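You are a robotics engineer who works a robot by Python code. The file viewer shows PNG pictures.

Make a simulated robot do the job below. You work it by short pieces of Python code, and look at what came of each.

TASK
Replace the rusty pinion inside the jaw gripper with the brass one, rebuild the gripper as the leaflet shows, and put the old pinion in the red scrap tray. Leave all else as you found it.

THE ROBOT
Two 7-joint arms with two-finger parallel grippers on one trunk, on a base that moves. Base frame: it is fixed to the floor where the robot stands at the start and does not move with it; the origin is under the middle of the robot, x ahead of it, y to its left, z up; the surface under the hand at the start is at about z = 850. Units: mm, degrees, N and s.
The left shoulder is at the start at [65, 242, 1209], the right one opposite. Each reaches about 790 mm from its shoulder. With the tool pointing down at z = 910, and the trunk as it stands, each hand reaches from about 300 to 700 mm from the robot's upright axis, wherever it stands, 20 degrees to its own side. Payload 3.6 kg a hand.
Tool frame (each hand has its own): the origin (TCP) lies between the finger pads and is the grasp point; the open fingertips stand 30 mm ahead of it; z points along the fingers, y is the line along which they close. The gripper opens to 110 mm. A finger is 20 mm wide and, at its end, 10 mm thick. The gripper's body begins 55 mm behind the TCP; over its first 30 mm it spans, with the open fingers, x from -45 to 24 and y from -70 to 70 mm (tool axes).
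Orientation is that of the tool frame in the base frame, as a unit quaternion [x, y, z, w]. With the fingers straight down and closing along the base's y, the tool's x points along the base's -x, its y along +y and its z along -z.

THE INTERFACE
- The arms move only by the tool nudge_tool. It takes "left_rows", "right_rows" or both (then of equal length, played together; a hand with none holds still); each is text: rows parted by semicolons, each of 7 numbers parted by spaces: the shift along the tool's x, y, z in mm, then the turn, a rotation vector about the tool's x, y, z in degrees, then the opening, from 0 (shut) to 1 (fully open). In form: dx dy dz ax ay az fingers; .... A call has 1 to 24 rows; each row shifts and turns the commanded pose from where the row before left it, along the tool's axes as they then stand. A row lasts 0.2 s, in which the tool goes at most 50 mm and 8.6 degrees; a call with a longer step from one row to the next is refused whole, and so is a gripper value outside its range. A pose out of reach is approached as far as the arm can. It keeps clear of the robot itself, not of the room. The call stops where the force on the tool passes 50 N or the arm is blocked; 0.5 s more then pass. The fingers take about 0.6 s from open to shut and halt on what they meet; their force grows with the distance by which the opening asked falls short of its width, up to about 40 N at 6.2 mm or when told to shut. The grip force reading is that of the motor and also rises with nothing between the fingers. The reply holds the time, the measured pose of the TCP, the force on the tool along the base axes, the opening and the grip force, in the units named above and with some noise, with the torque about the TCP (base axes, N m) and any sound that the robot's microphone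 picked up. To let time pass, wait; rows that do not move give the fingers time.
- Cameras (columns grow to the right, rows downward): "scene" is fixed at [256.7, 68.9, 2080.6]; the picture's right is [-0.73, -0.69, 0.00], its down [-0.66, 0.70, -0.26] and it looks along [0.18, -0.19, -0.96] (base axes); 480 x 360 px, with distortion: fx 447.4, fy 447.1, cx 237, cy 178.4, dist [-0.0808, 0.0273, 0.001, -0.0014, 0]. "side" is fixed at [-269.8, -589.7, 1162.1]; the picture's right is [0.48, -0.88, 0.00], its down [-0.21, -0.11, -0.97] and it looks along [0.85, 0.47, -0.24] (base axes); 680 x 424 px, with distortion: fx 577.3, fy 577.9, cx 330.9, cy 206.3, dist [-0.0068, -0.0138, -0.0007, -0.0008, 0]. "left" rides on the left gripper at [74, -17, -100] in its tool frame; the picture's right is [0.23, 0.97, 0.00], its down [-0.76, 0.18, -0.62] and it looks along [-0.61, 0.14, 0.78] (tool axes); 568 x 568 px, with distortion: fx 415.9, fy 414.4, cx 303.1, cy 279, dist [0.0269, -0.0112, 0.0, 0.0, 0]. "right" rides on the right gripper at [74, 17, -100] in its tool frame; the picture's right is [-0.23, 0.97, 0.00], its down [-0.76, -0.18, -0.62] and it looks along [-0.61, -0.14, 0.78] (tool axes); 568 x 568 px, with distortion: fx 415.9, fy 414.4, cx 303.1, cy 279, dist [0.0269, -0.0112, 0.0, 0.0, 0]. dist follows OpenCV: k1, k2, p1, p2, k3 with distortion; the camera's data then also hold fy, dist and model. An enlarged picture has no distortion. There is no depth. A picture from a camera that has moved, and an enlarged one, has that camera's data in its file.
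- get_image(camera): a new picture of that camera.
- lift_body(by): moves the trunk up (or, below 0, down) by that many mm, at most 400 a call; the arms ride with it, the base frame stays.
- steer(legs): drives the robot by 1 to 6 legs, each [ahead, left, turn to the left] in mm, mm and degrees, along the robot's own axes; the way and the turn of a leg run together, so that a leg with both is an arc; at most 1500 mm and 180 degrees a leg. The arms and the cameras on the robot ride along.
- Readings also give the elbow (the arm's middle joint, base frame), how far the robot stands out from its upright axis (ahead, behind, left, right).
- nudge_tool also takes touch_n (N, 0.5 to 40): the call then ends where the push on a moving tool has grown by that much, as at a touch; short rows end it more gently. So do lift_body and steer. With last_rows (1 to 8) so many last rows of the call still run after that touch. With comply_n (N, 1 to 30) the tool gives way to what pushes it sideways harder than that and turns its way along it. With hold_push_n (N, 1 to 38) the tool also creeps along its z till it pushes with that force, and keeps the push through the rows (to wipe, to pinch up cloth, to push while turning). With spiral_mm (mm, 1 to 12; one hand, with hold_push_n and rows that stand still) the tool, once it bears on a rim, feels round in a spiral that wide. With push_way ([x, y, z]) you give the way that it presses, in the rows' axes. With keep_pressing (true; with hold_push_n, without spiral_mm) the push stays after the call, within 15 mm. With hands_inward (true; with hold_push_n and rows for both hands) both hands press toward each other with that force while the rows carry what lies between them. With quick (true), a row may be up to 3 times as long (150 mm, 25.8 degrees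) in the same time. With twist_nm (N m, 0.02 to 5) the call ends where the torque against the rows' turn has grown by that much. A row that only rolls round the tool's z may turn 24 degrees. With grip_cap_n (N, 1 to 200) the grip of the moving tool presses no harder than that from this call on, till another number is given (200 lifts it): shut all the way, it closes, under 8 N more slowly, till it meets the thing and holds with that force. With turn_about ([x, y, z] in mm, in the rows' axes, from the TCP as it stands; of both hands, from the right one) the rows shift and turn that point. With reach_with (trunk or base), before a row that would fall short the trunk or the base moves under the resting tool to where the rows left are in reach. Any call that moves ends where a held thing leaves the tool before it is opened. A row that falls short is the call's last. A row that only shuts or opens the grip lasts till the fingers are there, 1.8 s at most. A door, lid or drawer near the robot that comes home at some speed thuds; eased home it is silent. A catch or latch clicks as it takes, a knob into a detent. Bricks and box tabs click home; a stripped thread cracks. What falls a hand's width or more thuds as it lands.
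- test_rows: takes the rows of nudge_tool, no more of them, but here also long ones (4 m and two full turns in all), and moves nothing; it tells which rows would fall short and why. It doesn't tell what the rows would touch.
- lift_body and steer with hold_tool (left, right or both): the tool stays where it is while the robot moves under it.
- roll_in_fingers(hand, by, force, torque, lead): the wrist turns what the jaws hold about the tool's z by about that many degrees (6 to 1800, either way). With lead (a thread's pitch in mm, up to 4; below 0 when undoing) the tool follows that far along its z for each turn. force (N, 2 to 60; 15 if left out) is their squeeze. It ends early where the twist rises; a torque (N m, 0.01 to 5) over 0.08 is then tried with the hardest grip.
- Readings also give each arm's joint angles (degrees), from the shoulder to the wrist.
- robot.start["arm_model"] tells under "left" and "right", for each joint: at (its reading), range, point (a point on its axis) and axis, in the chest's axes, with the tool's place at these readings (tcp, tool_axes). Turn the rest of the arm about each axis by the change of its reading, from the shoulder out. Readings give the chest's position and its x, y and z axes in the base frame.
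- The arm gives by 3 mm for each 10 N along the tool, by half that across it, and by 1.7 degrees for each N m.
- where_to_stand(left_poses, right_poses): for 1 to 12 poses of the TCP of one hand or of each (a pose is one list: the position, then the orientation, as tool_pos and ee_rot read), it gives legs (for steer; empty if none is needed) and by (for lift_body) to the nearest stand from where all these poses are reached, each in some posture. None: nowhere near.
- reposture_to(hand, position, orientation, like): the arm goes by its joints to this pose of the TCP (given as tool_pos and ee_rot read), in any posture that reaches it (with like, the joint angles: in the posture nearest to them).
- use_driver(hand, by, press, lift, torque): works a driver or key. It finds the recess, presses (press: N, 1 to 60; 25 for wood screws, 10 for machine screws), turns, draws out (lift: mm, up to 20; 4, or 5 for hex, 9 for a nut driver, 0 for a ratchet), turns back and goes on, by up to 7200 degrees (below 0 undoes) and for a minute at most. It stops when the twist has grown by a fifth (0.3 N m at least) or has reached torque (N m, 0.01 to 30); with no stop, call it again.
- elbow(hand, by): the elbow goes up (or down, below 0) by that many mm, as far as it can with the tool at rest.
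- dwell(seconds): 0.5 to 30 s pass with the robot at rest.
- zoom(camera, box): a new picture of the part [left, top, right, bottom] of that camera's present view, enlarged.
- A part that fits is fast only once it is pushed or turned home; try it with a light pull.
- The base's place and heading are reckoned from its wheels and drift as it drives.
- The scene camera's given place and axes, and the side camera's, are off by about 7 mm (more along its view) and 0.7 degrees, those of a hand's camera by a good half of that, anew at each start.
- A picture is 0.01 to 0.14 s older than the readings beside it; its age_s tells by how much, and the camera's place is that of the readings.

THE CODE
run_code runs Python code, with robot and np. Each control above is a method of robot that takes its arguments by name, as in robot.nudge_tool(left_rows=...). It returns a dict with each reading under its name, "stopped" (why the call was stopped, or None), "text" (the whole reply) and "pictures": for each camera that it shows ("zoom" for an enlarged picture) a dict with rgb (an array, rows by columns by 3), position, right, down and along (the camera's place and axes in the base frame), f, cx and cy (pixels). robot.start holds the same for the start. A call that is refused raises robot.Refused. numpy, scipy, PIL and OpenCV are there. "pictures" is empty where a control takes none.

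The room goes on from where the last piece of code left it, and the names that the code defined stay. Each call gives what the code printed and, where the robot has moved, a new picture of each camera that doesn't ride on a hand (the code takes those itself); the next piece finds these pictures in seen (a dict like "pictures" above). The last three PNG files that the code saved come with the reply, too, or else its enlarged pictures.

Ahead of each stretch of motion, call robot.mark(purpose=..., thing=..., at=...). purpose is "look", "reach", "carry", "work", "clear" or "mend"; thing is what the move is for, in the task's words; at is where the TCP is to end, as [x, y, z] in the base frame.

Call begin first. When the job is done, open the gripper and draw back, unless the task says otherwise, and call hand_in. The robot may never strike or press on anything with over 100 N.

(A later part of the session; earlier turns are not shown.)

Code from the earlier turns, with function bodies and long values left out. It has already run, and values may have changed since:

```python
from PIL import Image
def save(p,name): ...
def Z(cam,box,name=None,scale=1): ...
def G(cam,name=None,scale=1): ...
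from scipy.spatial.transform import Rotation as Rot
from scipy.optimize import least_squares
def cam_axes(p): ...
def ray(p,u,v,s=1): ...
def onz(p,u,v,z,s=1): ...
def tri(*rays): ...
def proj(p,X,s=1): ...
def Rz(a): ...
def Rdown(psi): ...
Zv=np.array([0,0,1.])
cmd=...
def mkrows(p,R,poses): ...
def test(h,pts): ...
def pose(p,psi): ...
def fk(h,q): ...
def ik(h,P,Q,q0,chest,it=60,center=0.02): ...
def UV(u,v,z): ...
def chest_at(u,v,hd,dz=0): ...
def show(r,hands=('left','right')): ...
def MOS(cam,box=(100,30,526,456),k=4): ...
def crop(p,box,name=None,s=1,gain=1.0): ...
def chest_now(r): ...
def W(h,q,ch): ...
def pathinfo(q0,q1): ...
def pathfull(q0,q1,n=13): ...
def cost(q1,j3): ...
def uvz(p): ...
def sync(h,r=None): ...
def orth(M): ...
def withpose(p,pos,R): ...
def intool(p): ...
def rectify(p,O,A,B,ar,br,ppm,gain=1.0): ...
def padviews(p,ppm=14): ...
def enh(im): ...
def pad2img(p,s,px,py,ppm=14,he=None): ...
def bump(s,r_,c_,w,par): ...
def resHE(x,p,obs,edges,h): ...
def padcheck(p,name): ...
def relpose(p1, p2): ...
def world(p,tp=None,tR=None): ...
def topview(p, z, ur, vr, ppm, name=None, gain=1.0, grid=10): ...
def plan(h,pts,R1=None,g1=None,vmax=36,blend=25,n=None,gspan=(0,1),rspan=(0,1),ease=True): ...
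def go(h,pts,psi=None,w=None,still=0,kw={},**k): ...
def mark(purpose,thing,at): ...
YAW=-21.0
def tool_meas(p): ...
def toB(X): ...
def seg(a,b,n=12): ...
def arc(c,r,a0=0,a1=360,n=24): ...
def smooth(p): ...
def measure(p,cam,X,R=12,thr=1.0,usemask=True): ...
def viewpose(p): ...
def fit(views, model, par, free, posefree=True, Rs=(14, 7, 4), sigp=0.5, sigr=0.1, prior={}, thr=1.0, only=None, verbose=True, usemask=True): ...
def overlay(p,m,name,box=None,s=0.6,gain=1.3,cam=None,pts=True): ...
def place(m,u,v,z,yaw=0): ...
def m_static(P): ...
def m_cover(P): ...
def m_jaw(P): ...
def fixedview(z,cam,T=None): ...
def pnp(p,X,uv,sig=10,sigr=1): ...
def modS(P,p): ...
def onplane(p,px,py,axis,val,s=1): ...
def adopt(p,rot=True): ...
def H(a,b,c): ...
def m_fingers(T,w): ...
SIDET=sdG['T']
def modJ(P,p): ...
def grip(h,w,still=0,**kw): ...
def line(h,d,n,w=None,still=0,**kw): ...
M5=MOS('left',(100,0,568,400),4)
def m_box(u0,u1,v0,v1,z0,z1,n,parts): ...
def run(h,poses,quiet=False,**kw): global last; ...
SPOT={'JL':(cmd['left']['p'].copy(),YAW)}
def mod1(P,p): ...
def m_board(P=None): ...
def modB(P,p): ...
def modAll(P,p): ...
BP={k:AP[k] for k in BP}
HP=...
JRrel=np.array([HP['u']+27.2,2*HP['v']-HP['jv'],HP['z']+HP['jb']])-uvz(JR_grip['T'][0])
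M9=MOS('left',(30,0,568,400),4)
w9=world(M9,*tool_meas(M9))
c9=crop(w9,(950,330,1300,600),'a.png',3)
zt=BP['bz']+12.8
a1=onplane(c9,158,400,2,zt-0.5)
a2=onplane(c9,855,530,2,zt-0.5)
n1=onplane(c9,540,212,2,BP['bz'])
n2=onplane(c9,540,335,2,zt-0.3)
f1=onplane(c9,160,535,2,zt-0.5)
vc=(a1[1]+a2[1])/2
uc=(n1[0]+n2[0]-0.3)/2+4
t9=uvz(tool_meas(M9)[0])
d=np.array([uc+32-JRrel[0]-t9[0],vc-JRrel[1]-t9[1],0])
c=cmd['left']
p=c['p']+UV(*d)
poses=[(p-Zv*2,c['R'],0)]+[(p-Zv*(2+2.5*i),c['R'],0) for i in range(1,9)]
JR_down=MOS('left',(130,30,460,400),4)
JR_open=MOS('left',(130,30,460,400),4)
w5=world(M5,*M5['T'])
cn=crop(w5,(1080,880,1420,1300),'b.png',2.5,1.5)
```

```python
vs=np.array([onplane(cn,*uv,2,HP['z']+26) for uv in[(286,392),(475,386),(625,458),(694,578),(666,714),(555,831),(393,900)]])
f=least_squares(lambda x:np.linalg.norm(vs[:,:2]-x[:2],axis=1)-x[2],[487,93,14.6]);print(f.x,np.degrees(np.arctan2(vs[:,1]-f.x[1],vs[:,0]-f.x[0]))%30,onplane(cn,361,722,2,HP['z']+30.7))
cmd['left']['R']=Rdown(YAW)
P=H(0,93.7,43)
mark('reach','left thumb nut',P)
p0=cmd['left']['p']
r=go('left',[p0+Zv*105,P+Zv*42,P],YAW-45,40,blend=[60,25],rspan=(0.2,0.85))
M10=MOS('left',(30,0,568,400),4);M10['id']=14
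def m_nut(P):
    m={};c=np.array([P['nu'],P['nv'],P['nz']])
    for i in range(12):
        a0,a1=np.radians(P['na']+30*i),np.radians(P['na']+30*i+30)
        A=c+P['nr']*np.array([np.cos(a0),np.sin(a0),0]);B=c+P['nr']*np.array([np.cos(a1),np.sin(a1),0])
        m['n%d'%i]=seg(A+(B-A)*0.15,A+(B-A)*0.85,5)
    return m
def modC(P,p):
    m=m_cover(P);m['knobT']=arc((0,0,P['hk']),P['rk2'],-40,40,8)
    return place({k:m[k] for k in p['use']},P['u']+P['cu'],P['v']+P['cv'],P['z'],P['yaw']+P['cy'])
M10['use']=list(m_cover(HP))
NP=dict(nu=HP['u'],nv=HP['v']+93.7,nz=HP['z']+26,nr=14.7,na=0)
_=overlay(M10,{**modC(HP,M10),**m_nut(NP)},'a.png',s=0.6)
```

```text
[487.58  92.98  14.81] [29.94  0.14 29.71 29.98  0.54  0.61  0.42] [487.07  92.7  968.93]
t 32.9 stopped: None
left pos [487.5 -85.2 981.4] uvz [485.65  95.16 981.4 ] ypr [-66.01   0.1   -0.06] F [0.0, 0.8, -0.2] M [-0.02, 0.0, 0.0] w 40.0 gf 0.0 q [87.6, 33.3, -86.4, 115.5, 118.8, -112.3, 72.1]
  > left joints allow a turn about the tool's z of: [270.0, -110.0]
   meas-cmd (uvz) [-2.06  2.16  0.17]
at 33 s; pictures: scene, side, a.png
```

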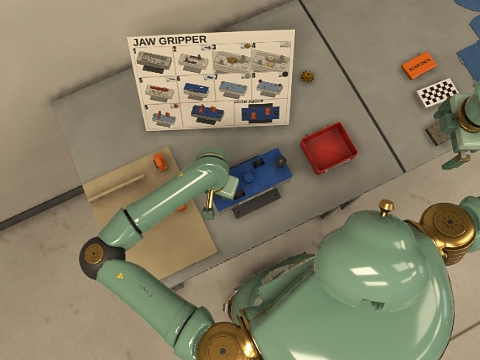

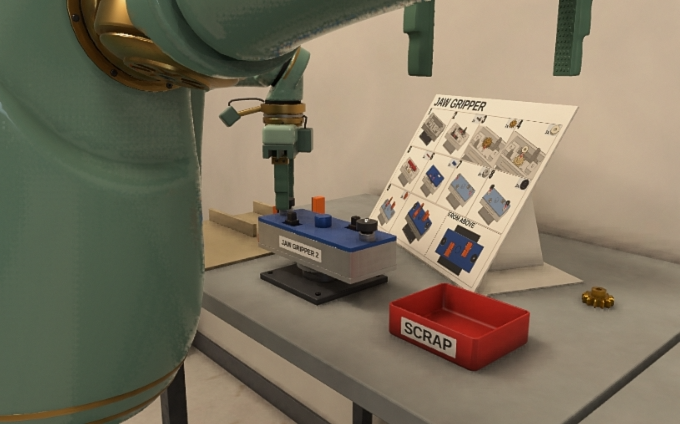

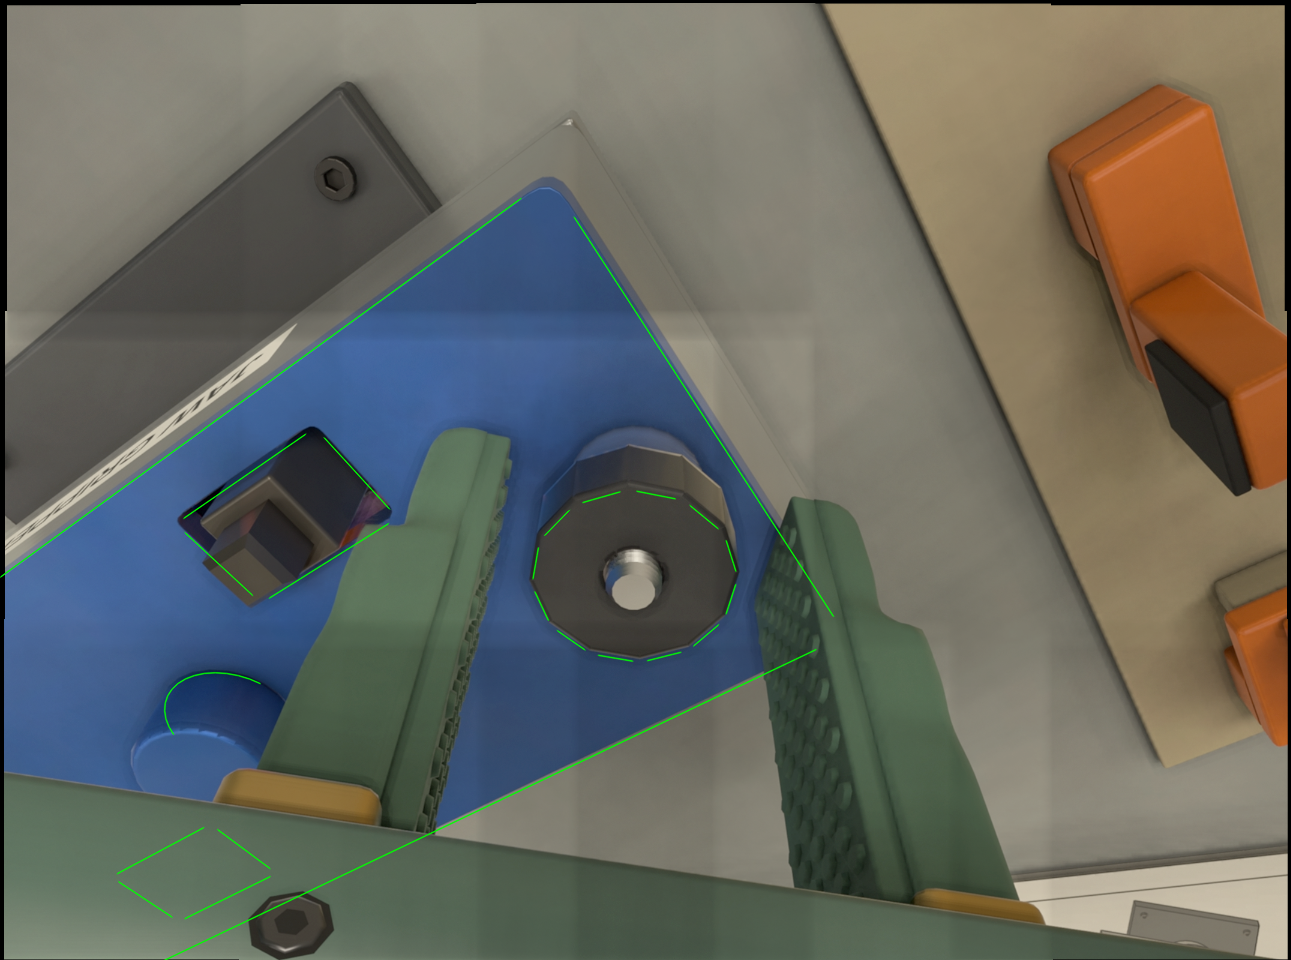

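```python
def modC(P,p):
    m=m_cover(P);m['knobT']=arc((0,0,P['hk']),P['rk2'],-40,40,8)
    m['leftB']=seg((-P['A']+5,P['B']+0.25,-P['tc']),(P['A']-5,P['B']+0.25,-P['tc']),24);m['rightB']=m['leftB']*[1,-1,1]
    return place({k:m[k] for k in p['use']},P['u']+P['cu'],P['v']+P['cv'],P['z'],P['yaw']+P['cy'])
M10['use']=['nearB','far','leftB','wN1','wO1','knobB']
fit([M10],modC,HP,[],Rs=(20,10,4),verbose=2)
NP=fit([M10],lambda P,p:{k:X for k,X in m_nut(P).items() if int(k[1:]) in(0,1,7,8,9,10,11)},NP,['nu','nv','nr','na'],posefree=False,Rs=(10,5),verbose=2)
_=overlay(M10,{**modC(HP,M10),**m_nut(NP)},'a.png',(250,250,1450,1400),s=0.9)
```

```text
view 0 tcp [485.94  94.86 982.01] ypr [-66.07  -0.08   0.01] vs reading [-0.14 -0.04  0.83] sd [0.07 0.06 0.12] n 92 mad 0.15
     {'nearB': (28, -0.1), 'far': (22, 0.2), 'leftB': (18, 0.1), 'wN1': (7, -2.3), 'wO1': (8, 0.1), 'knobB': (9, -0.1)}
view 0 tcp [485.94  94.86 982.01] ypr [-66.07  -0.08   0.01] vs reading [-0.14 -0.04  0.83] sd  n 35 mad 0.17
     {'n0': (5, 0.1), 'n1': (5, -0.2), 'n7': (5, 0.4), 'n8': (5, -0.7), 'n9': (5, 0.1), 'n10': (5, 0.0), 'n11': (5, 0.1)}
  nu=487.00(0.05), nv=93.25(0.05), nr=15.05(0.04), na=0.04(0.76)
at 33 s; pictures: a.png
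```

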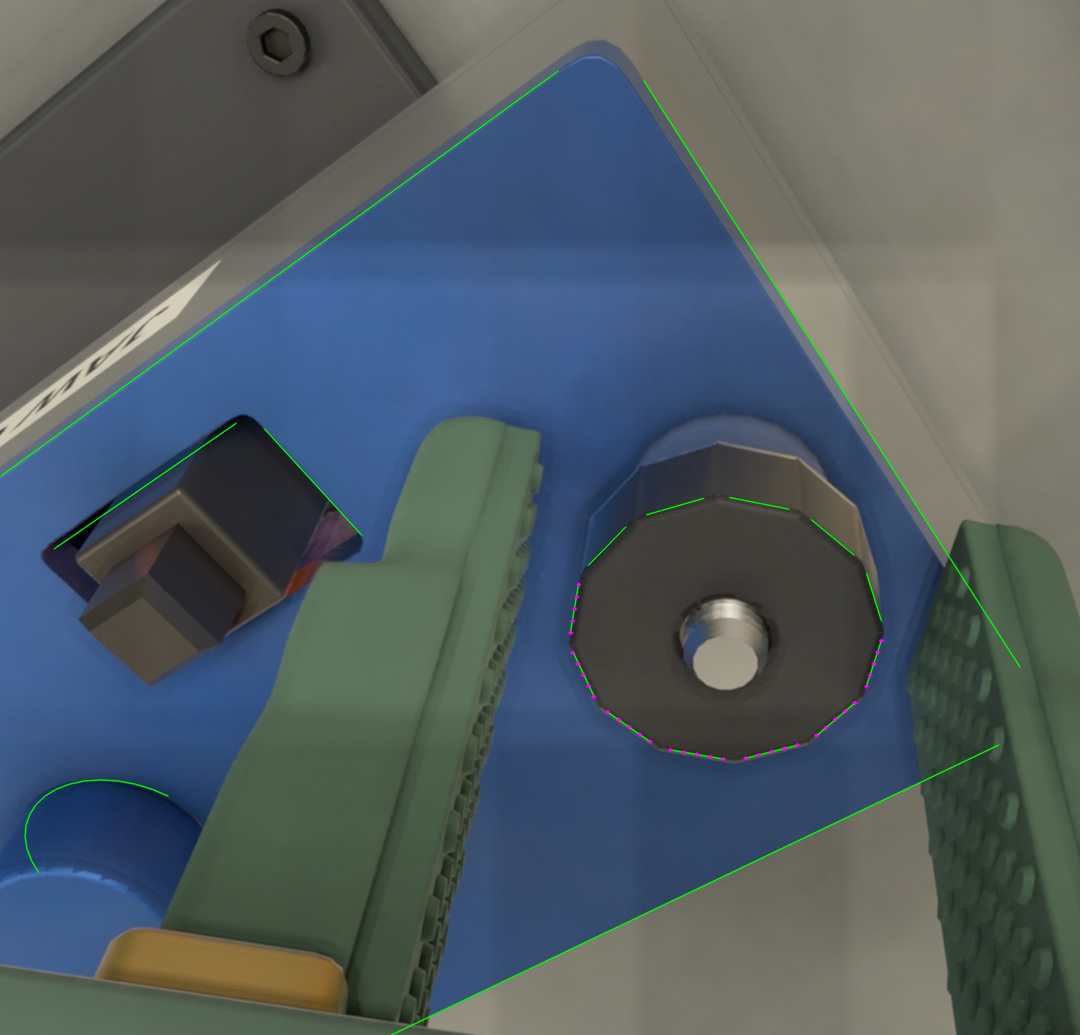

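```python
STL=np.array([487.4,93.0]);adopt(M10,rot=False)
r=go('left',[UV(*STL,981.2)],w=35,n=2)
M11=MOS('left',(30,0,460,400),4);M11['id']=15;M11['use']=M10['use']
fit([M11],modC,HP,[],Rs=(20,10,4))
zb=fixedview(Z('side',[262,180,312,230]),'side',SIDET)
mark('work','left thumb nut: unscrew',UV(*STL,984))
r=robot.roll_in_fingers(hand='left',by=-720,force=30,torque=1.0,lead=-1.25);last=r;show(r,('left',))
M12=MOS('left',(30,0,460,400),4);M12['id']=16;M12['use']=M10['use']
za=fixedview(Z('side',[262,180,312,230]),'side',SIDET)
Image.fromarray(np.hstack([zb['rgb'],za['rgb']])).save('a.png')
_=overlay(M12,{**modC(HP,M12),**m_nut(NP)},'b.png',s=0.6)
```

```text
t 33.8 stopped: None
left pos [489.6 -88.7 979.9] uvz [488.87  92.65 979.9 ] ypr [-66.01   0.1   -0.06] F [0.5, -0.2, 0.7] M [-0.02, 0.01, -0.01] w 35.1 gf 0.0 q [87.5, 32.9, -86.4, 114.8, 118.7, -112.3, 71.9]
  > left joints allow a turn about the tool's z of: [270.0, -110.0]
   meas-cmd (uvz) [ 1.47 -0.35 -1.3 ]
view 0 tcp [488.32  92.85 981.13] ypr [-66.07   0.06  -0.01] vs reading [-0.21  0.35  1.26] sd [0.07 0.06 0.11] n 84 mad 0.19
t 91.0 stopped: None
left pos [488.8 -86.9 982.9] uvz [487.48  94.04 982.9 ] ypr [-65.76  -0.48   0.31] F [0.0, -0.2, -0.3] M [0.02, 0.01, -0.02] w 44.7 gf 0.1 q [105.3, 31.5, -106.3, 115.7, 117.4, -90.7, 64.0]
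  > fingers rolled: -720.0
  > strokes: 6
at 91 s; pictures: scene, side, a.png, b.png
```

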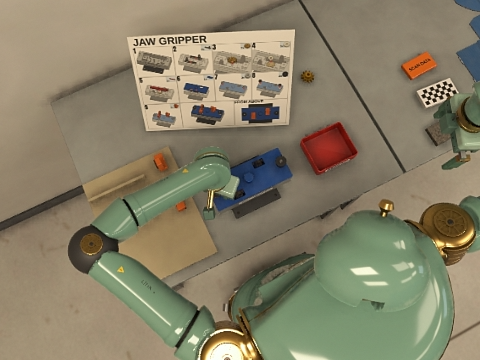

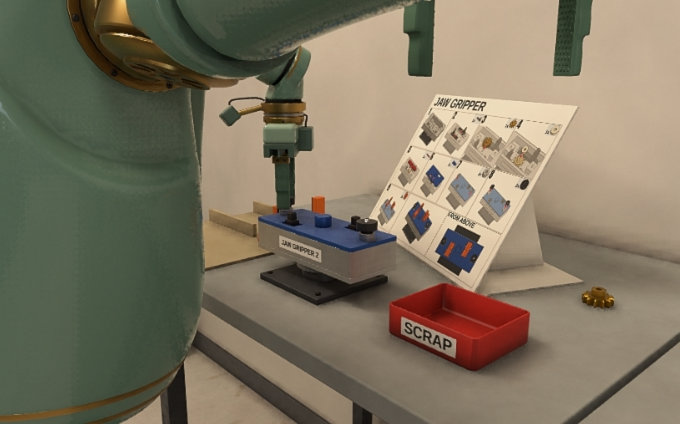

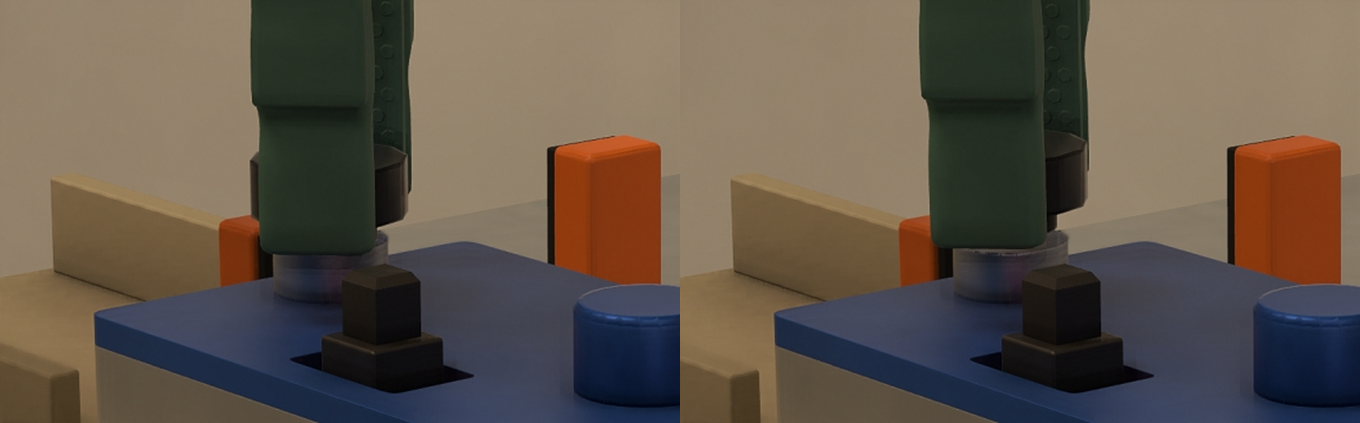

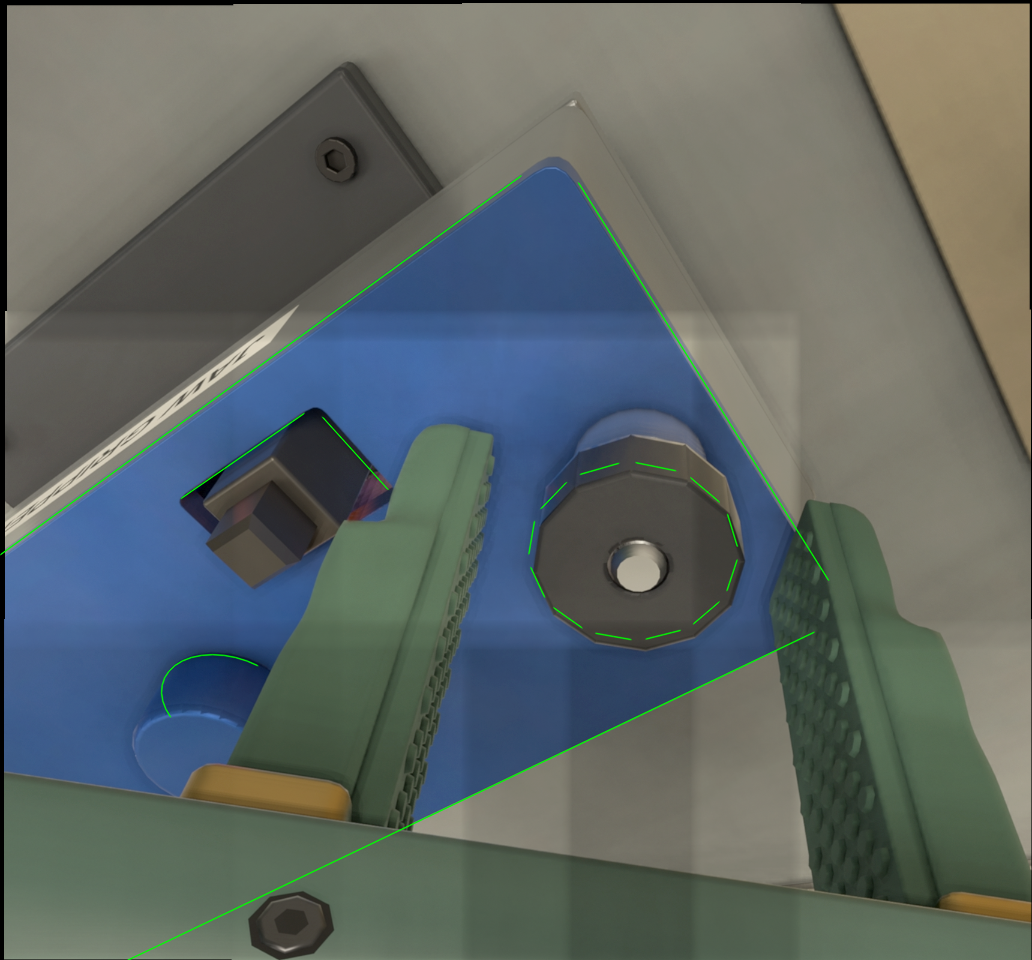

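```python
fit([M12],modC,HP,[],Rs=(20,10,4))
r=robot.roll_in_fingers(hand='left',by=-1800,force=20,lead=-1.25);last=r;show(r,('left',))
M13=MOS('left',(30,0,460,400),4);M13['id']=17;M13['use']=M10['use']
za=fixedview(Z('side',[262,180,312,230]),'side',SIDET)
Image.fromarray(np.hstack([zb['rgb'],za['rgb']])).save('a.png')
_=overlay(M13,{**modC(HP,M13),**m_nut(NP)},'b.png',s=0.6)
```

```text
view 0 tcp [488.04  94.15 982.86] ypr [-65.71  -0.39   0.25] vs reading [ 0.23  0.45 -0.15] sd [0.07 0.06 0.11] n 98 mad 0.14
t 148.6 stopped: it has come off its thread and is still held
left pos [487.6 -88.9 991.8] uvz [487.07  91.74 991.8 ] ypr [44.41 -0.58  0.51] F [-0.4, 0.5, 0.3] M [0.0, 0.02, -0.01] w 29.3 gf 19.1 q [125.4, 22.3, -128.5, 115.3, 123.6, -66.7, 161.9]
  > fingers rolled: -830.0
  > strokes: 6
  > stopped: it has come off its thread and is still held
at 149 s; pictures: scene, side, a.png, b.png
```

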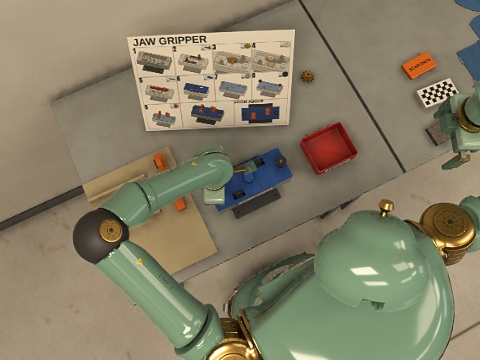

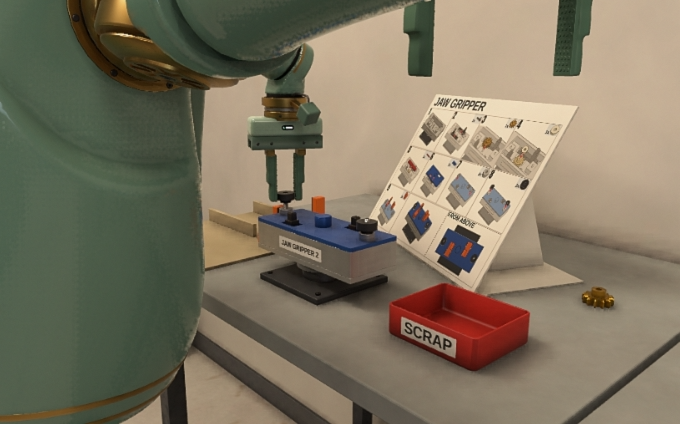

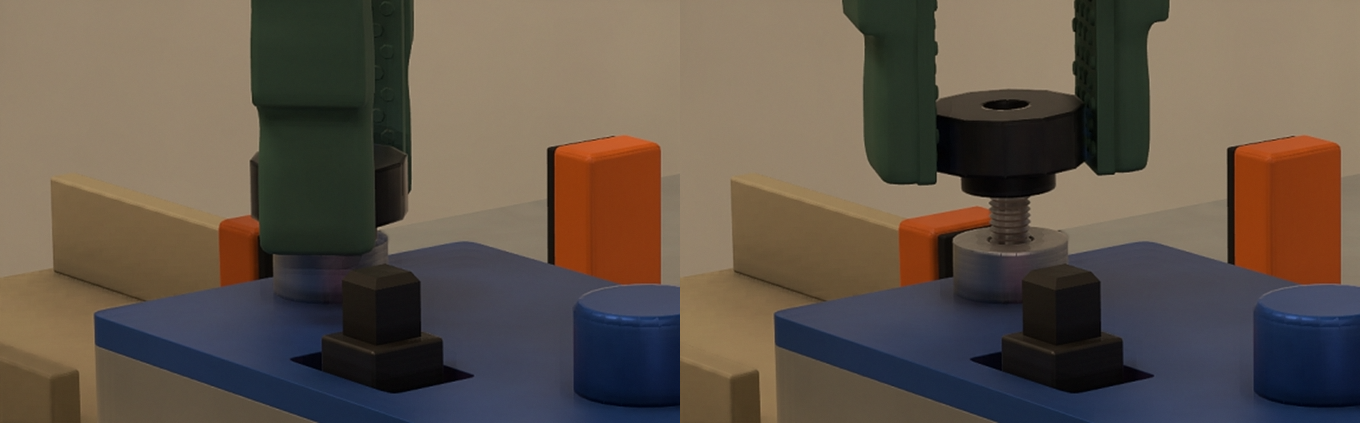

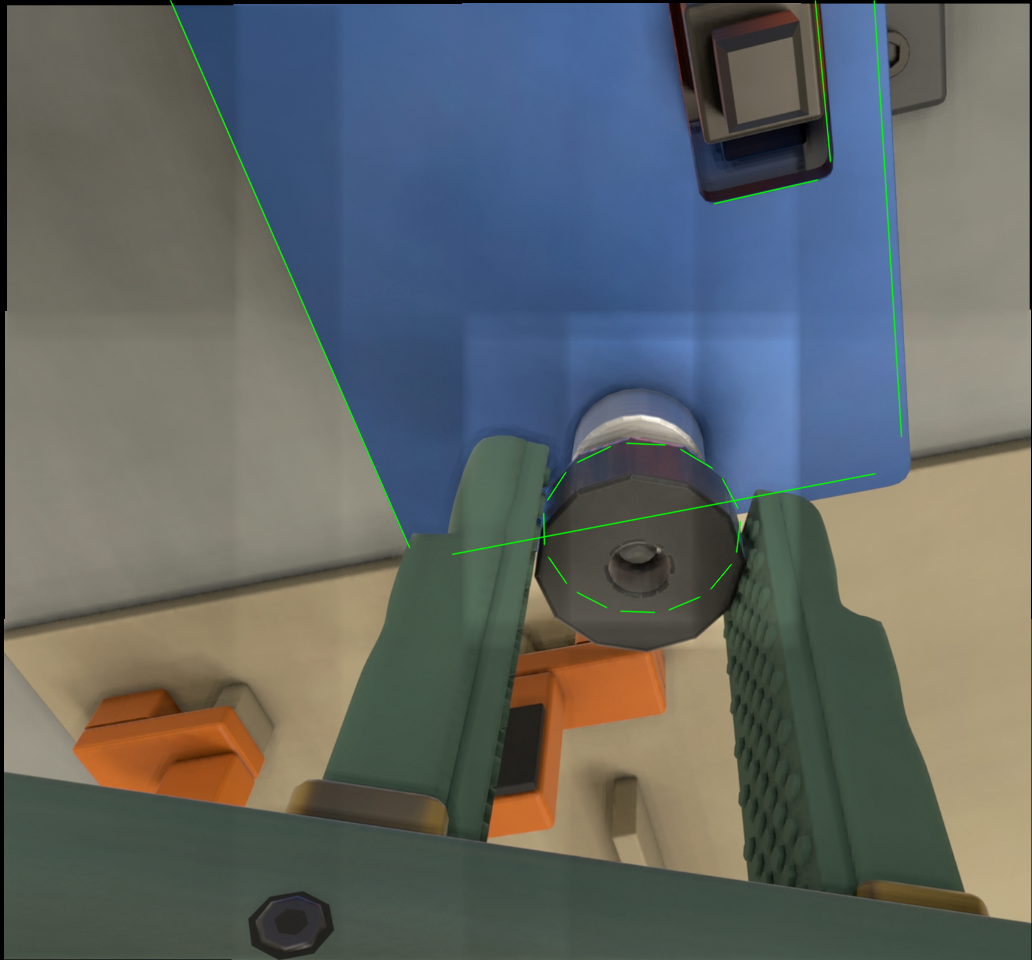

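```python
def setcmd(h,psi=None,g=None,p=None):
    c=cmd[h];c['p']=np.array(last[h+'_tool_pos'],float) if p is None else p
    if psi is not None: c['R']=Rdown(psi)
    if g is not None: c['g']=g
def yaw_of(R): return Rot.from_matrix(R@np.diag([-1.,1,-1])).as_euler('ZYX',degrees=True)
setcmd('left',44.4,0,tool_meas(M13)[0])
p0=cmd['left']['p'];P=UV(455,200,890)
mark('carry','left thumb nut to the board',P)
r=line('left',Zv*16,3,grip_cap_n=20)
r=go('left',[p0+Zv*27,UV(462,178,1019),P+Zv*60,P+Zv*6],YAW,blend=[10,35,25],rspan=(0.05,0.8))
r=line('left',-Zv*12,6,touch_n=3)
```

```text
t 149.6 stopped: None
left pos [ 487.2  -89.1 1006.6] uvz [ 486.77   91.41 1006.6 ] ypr [44.41 -0.58  0.51] F [-0.5, 0.0, 0.2] M [0.03, 0.0, -0.01] w 29.3 gf 19.2 q [127.4, 22.6, -127.6, 115.4, 126.5, -68.3, 161.3]
  > left joints allow a turn about the tool's z of: [360.0, -30.0]
   meas-cmd (uvz) [-0.4  -0.87 -0.91]
t 153.6 stopped: None
left pos [496.2  24.1 896.1] uvz [454.61 200.32 896.1 ] ypr [-20.62   0.1    0.56] F [-0.9, 0.1, 0.1] M [-0.01, 0.02, -0.02] w 29.3 gf 18.9 q [104.0, 47.1, -124.3, 122.6, 98.3, -74.9, 97.3]
  > left joints allow a turn about the tool's z of: [270.0, -70.0]
   meas-cmd (uvz) [-0.39  0.32  0.1 ]
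t 155.2 stopped: stopped in row 5 (left hand): the force on the tool changed by as much as was asked; the commanded pose now lies on the row's line, as far along as the tool got
left pos [498.   23.7 889.3] uvz [456.43 200.59 889.3 ] ypr [-20.62   0.1    0.56] F [-0.4, -0.1, 1.1] M [-0.03, -0.01, 0.02] w 29.3 gf 18.8 q [102.9, 46.8, -124.4, 122.0, 97.2, -74.3, 97.3]
  > left joints allow a turn about the tool's z of: [270.0, -70.0]
  > stopped in row 5 (left hand): the force on the tool changed by as much as was asked; the commanded pose now lies on the row's line, as far along as the tool got
   meas-cmd (uvz) [1.43 0.59 0.  ]
at 155 s; pictures: scene, side
```

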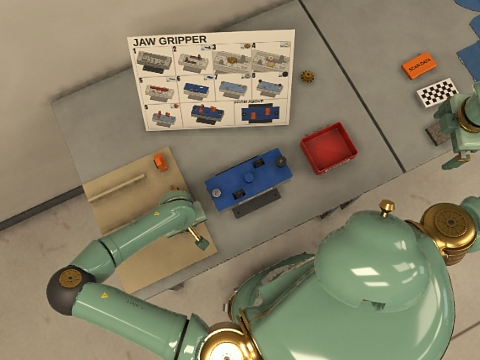

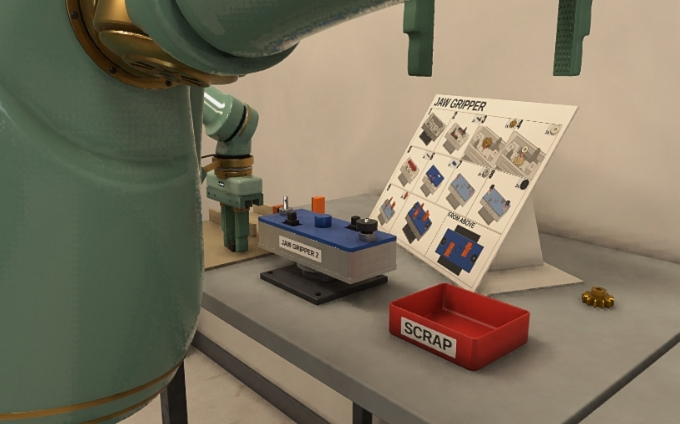

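```python
def adopt_reading(h,p=None):
    if p is None: cmd[h]['p']=np.array(last[h+'_tool_pos'],float);cmd[h]['R']=Rot.from_quat(last[h+'_ee_rot']).as_matrix()
    else: cmd[h]['p'],cmd[h]['R']=tool_meas(p)
mark('clear','left thumb nut',cmd['left']['p'])
r=grip('left',40)
NL_open=MOS('left',(200,120,400,330),4);save(NL_open,'b.png')
adopt_reading('left',NL_open);SPOT['NL']=(cmd['left']['p'].copy(),YAW)
STR=np.array([2*HP['u'],2*HP['v']])-[487.6,93.0]
P=UV(*STR,981.2);p0=cmd['left']['p']
mark('reach','right thumb nut',P)
r=go('left',[p0+Zv*128,P+Zv*37,P],YAW-45,40,blend=[55,22],rspan=(0.15,0.85))
M14=MOS('left',(30,0,568,400),4);M14['id']=18
M14['use']=['nearB','far','right','wN2','wO2','wI2','wF2']
NP2=dict(NP,nu=STR[0],nv=STR[1],nz=HP['z']+25.6)
_=overlay(M14,{**modC(HP,M14),**m_nut(NP2)},'a.png',s=0.6)
```

```text
t 155.8 stopped: None
left pos [496.2  23.  889.8] uvz [455.   199.29 889.8 ] ypr [-20.51   0.12   0.68] F [-0.2, -0.9, -0.2] M [-0.02, -0.03, 0.0] w 40.4 gf 0.0 q [103.0, 46.7, -124.4, 122.2, 97.2, -74.4, 97.5]
  > left joints allow a turn about the tool's z of: [270.0, -70.0]
   meas-cmd (uvz) [ 0.   -0.71  0.5 ]
t 159.7 stopped: None
left pos [ 420.2 -260.7  981. ] uvz [485.72 -92.8  981.  ] ypr [-65.92   0.19   0.29] F [0.2, -0.2, -0.3] M [0.03, -0.01, 0.02] w 40.4 gf 0.1 q [105.8, -3.1, -106.8, 89.3, 124.5, -86.9, 68.9]
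  > left joints allow a turn about the tool's z of: [270.0, -140.0]
   meas-cmd (uvz) [-2.12  1.6  -0.2 ]
at 160 s; pictures: scene, side, b.png, a.png
```

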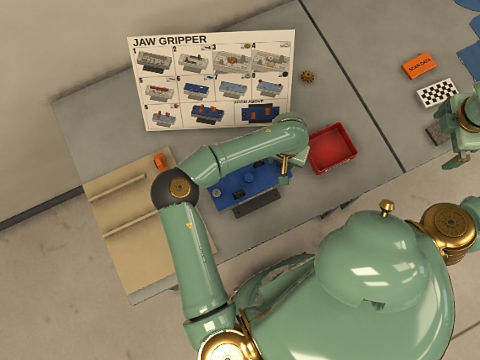

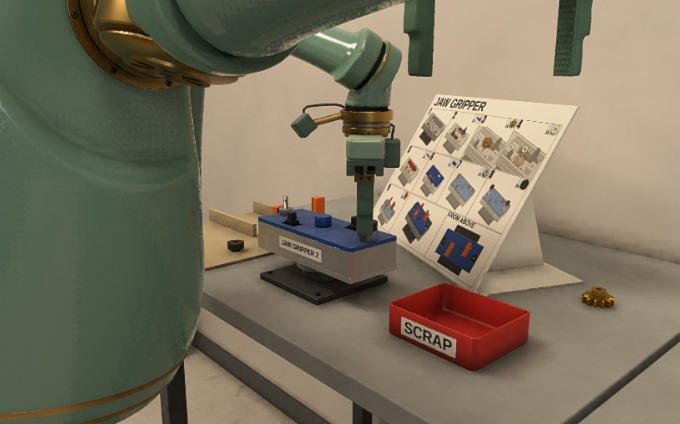

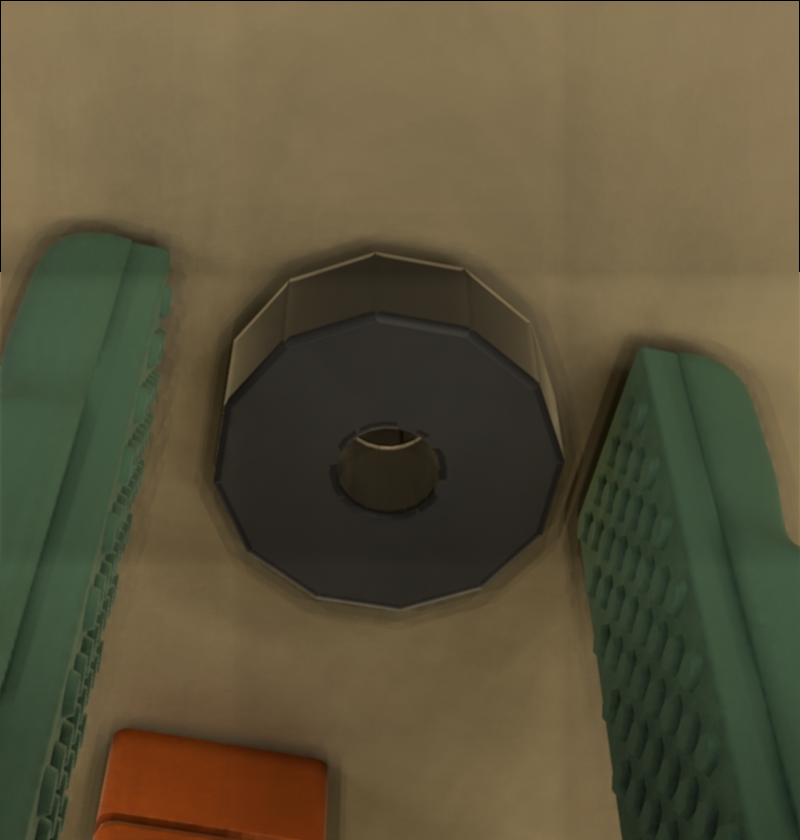

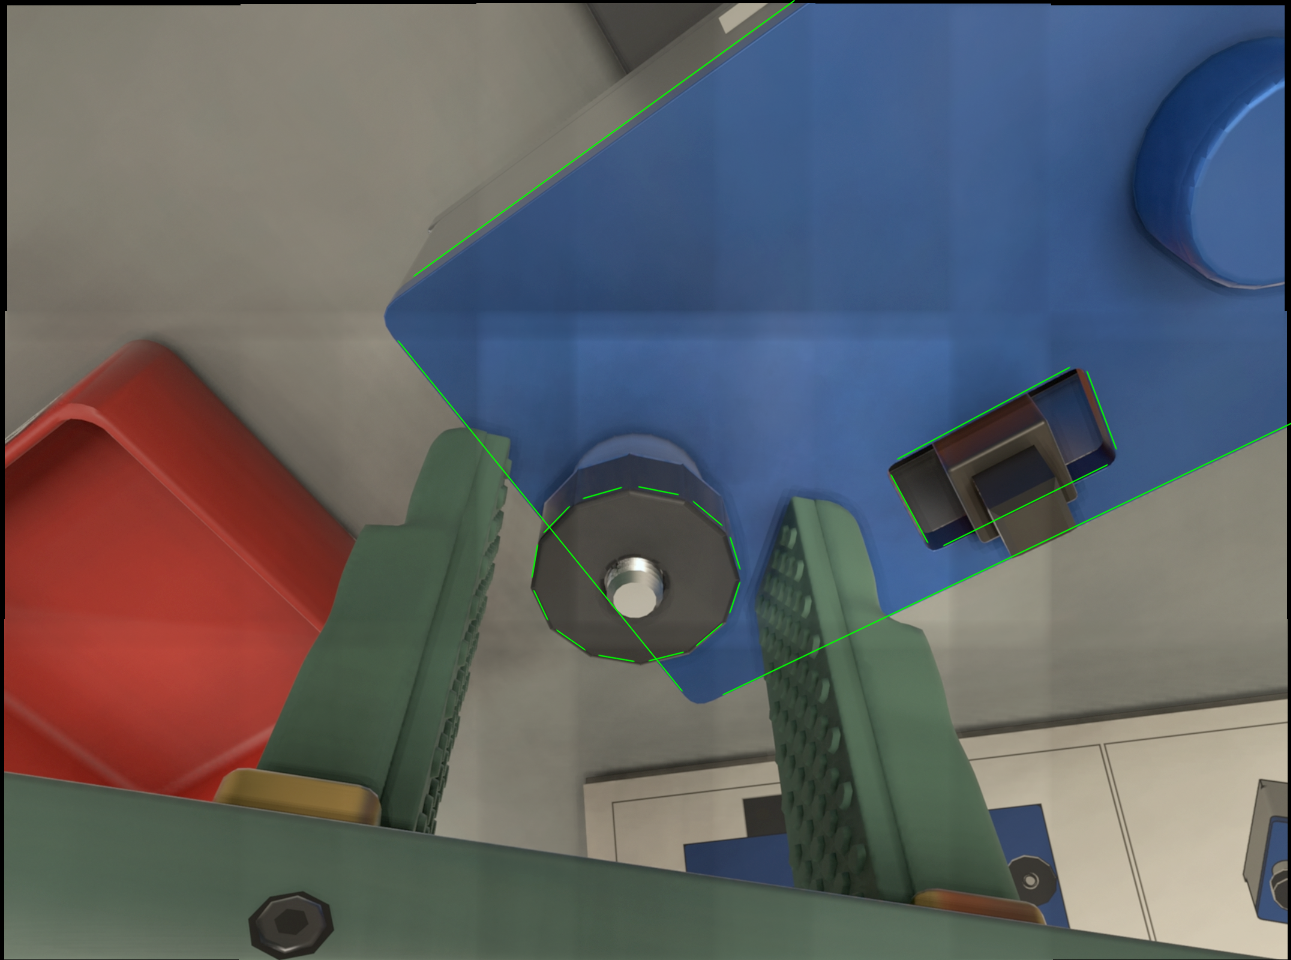

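```python
fit([M14],modC,HP,[],Rs=(20,10,4),verbose=2)
NP2=fit([M14],lambda P,p:{k:X for k,X in m_nut(P).items() if int(k[1:]) in(0,1,7,8,9,10,11)},NP2,['nu','nv','nr','na'],posefree=False,Rs=(10,5))
STR=0.5*(STR+[NP2['nu'],NP2['nv']]);print(STR)
d=UV(*STR,981.2)-M14['T'][0];cmd['left']['R']=M14['T'][1]
r=go('left',[cmd['left']['p']+0.8*d],YAW-45,35,n=2)
M15=MOS('left',(30,0,568,400),4);M15['id']=19;M15['use']=M14['use']
_=fit([M15],modC,HP,[],Rs=(20,10,4))
```

```text
view 0 tcp [486.15 -92.71 980.57] ypr [-65.89   0.03   0.23] vs reading [-0.16  0.24 -0.2 ] sd [0.07 0.09 0.1 ] n 82 mad 0.42
     {'nearB': (15, 0.3), 'far': (18, 0.3), 'right': (12, 0.2), 'wN2': (9, -0.2), 'wO2': (8, 2.0), 'wI2': (8, -0.9), 'wF2': (12, 1.5)}
view 0 tcp [486.15 -92.71 980.57] ypr [-65.89   0.03   0.23] vs reading [-0.16  0.24 -0.2 ] sd  n 35 mad 0.45
  nu=487.91(0.05), nv=-94.53(0.06), nr=14.94(0.04), na=0.22(0.79)
[487.87 -94.46]
t 160.5 stopped: None
left pos [ 420.9 -262.9  981.4] uvz [487.16 -94.6  981.4 ] ypr [-66.01  -0.28  -0.23] F [0.4, 0.3, -0.1] M [-0.01, 0.02, 0.01] w 35.2 gf 0.0 q [105.6, -3.0, -106.5, 88.9, 124.5, -86.8, 68.3]
  > left joints allow a turn about the tool's z of: [270.0, -140.0]
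   meas-cmd (uvz) [-2.06  1.2  -0.3 ]
view 0 tcp [487.41 -93.87 981.16] ypr [-65.93  -0.23  -0.22] vs reading [-0.46  0.87 -0.49] sd [0.07 0.09 0.1 ] n 82 mad 0.34
at 161 s; pictures: scene, side, 373_zoom.png, 374_zoom.png, 375_zoom.png
```

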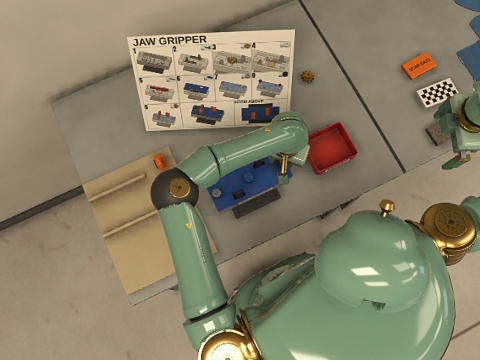

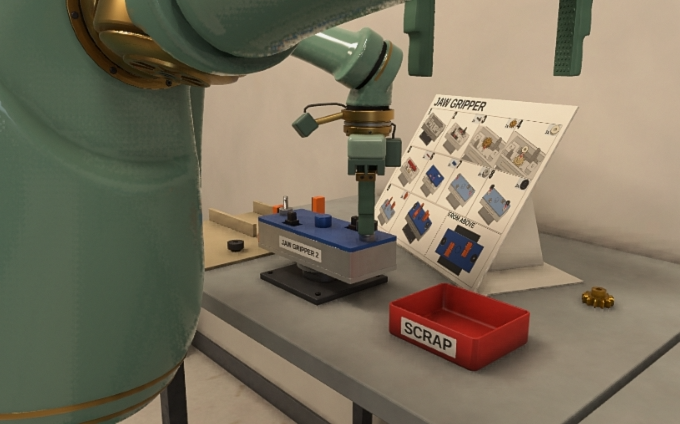

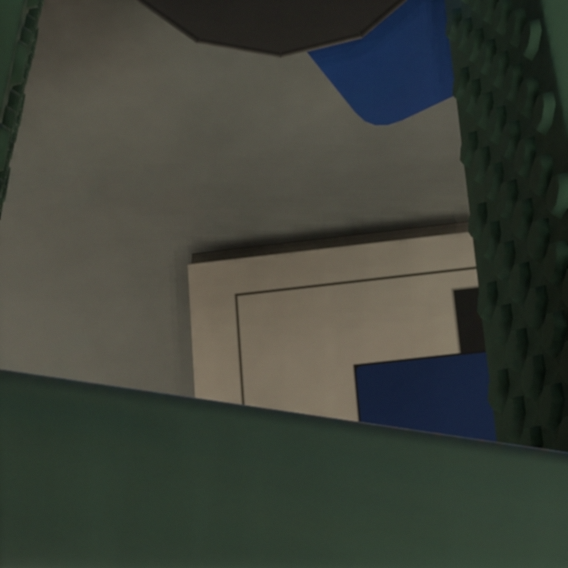

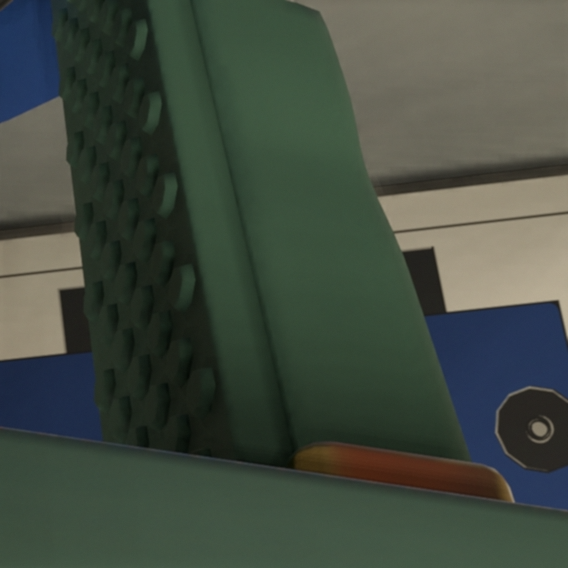

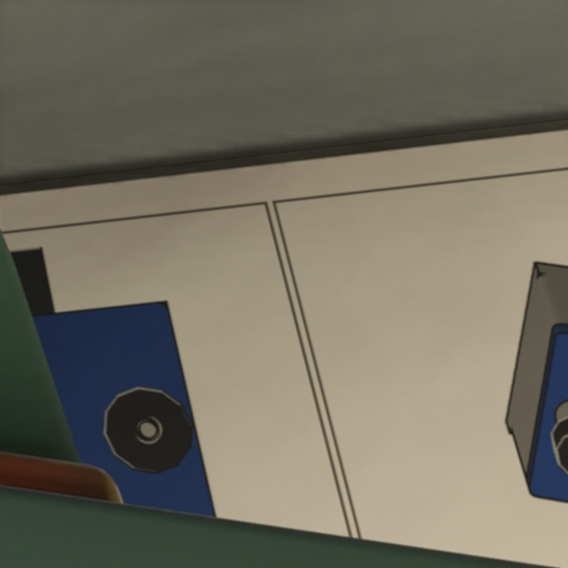

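```python
mark('work','right thumb nut: unscrew',UV(*STR,991))
r=robot.roll_in_fingers(hand='left',by=-1800,force=25,torque=1.0,lead=-1.25);last=r;show(r,('left',))
M16=MOS('left',(130,30,460,400),4);M16['id']=20
za=fixedview(Z('side',[335,195,405,245],'a.png',1.5),'side',SIDET);crop(M16,(0,0,1320,1480),'b.png',0.6);print(uvz(tool_meas(M16)[0]))
```

```text
t 233.0 stopped: None
left pos [ 421.9 -263.4  984.3] uvz [488.27 -94.71 984.3 ] ypr [54.77  0.37 -0.71] F [0.5, -0.9, -0.8] M [0.03, 0.0, 0.01] w 45.1 gf 0.0 q [123.9, -11.7, -125.8, 89.3, 139.9, -62.2, 172.5]
  > fingers rolled: -1020.0
  > strokes: 7
[488.3  -94.49 983.58]
at 233 s; pictures: scene, side, a.png, b.png
```

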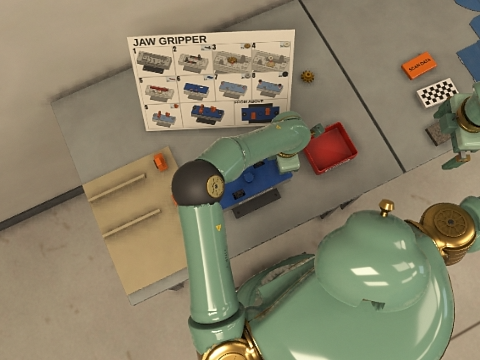

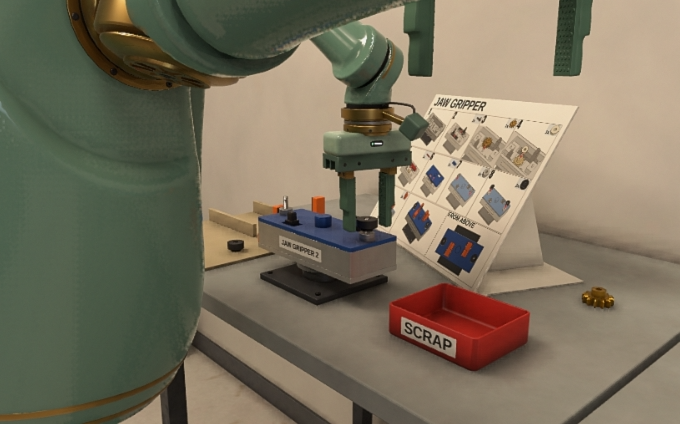

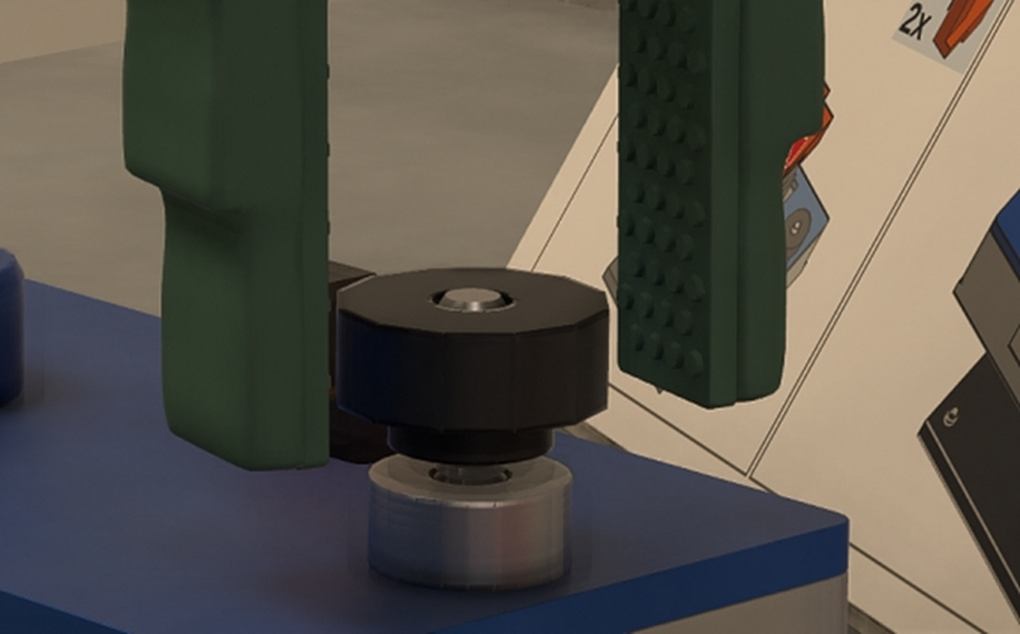

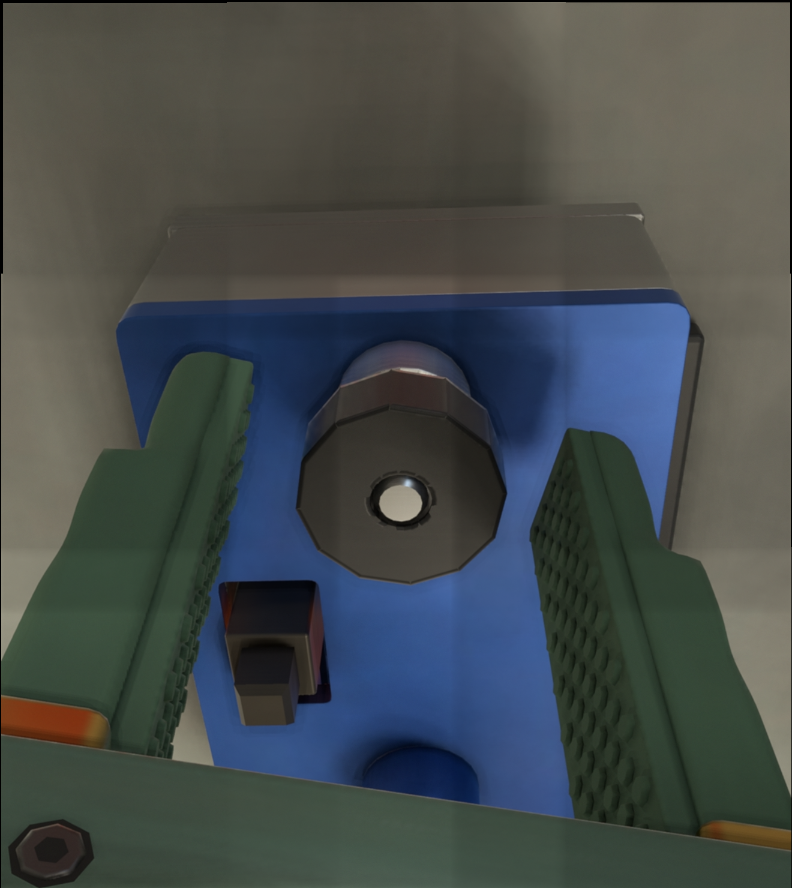

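```python
r=robot.roll_in_fingers(hand='left',by=-900,force=20,lead=-1.25);last=r;show(r,('left',))
M16=MOS('left',(130,30,460,400),4);M16['id']=20
za=fixedview(Z('side',[335,195,405,245],'a.png',1.5),'side',SIDET);crop(M16,(0,0,1320,1480),'b.png',0.6);print(uvz(tool_meas(M16)[0]))
```

```text
t 274.2 stopped: it has come off its thread and is still held
left pos [ 421.8 -263.8  990.9] uvz [488.32 -95.12 990.9 ] ypr [55.03  0.06 -0.36] F [-0.1, 0.6, -0.2] M [0.01, 0.02, 0.0] w 28.9 gf 18.7 q [124.0, -11.6, -125.5, 88.8, 141.0, -63.4, 172.6]
  > fingers rolled: -540.0
  > strokes: 4
  > stopped: it has come off its thread and is still held
[487.65 -95.04 990.64]
at 274 s; pictures: scene, side, a.png, b.png
```

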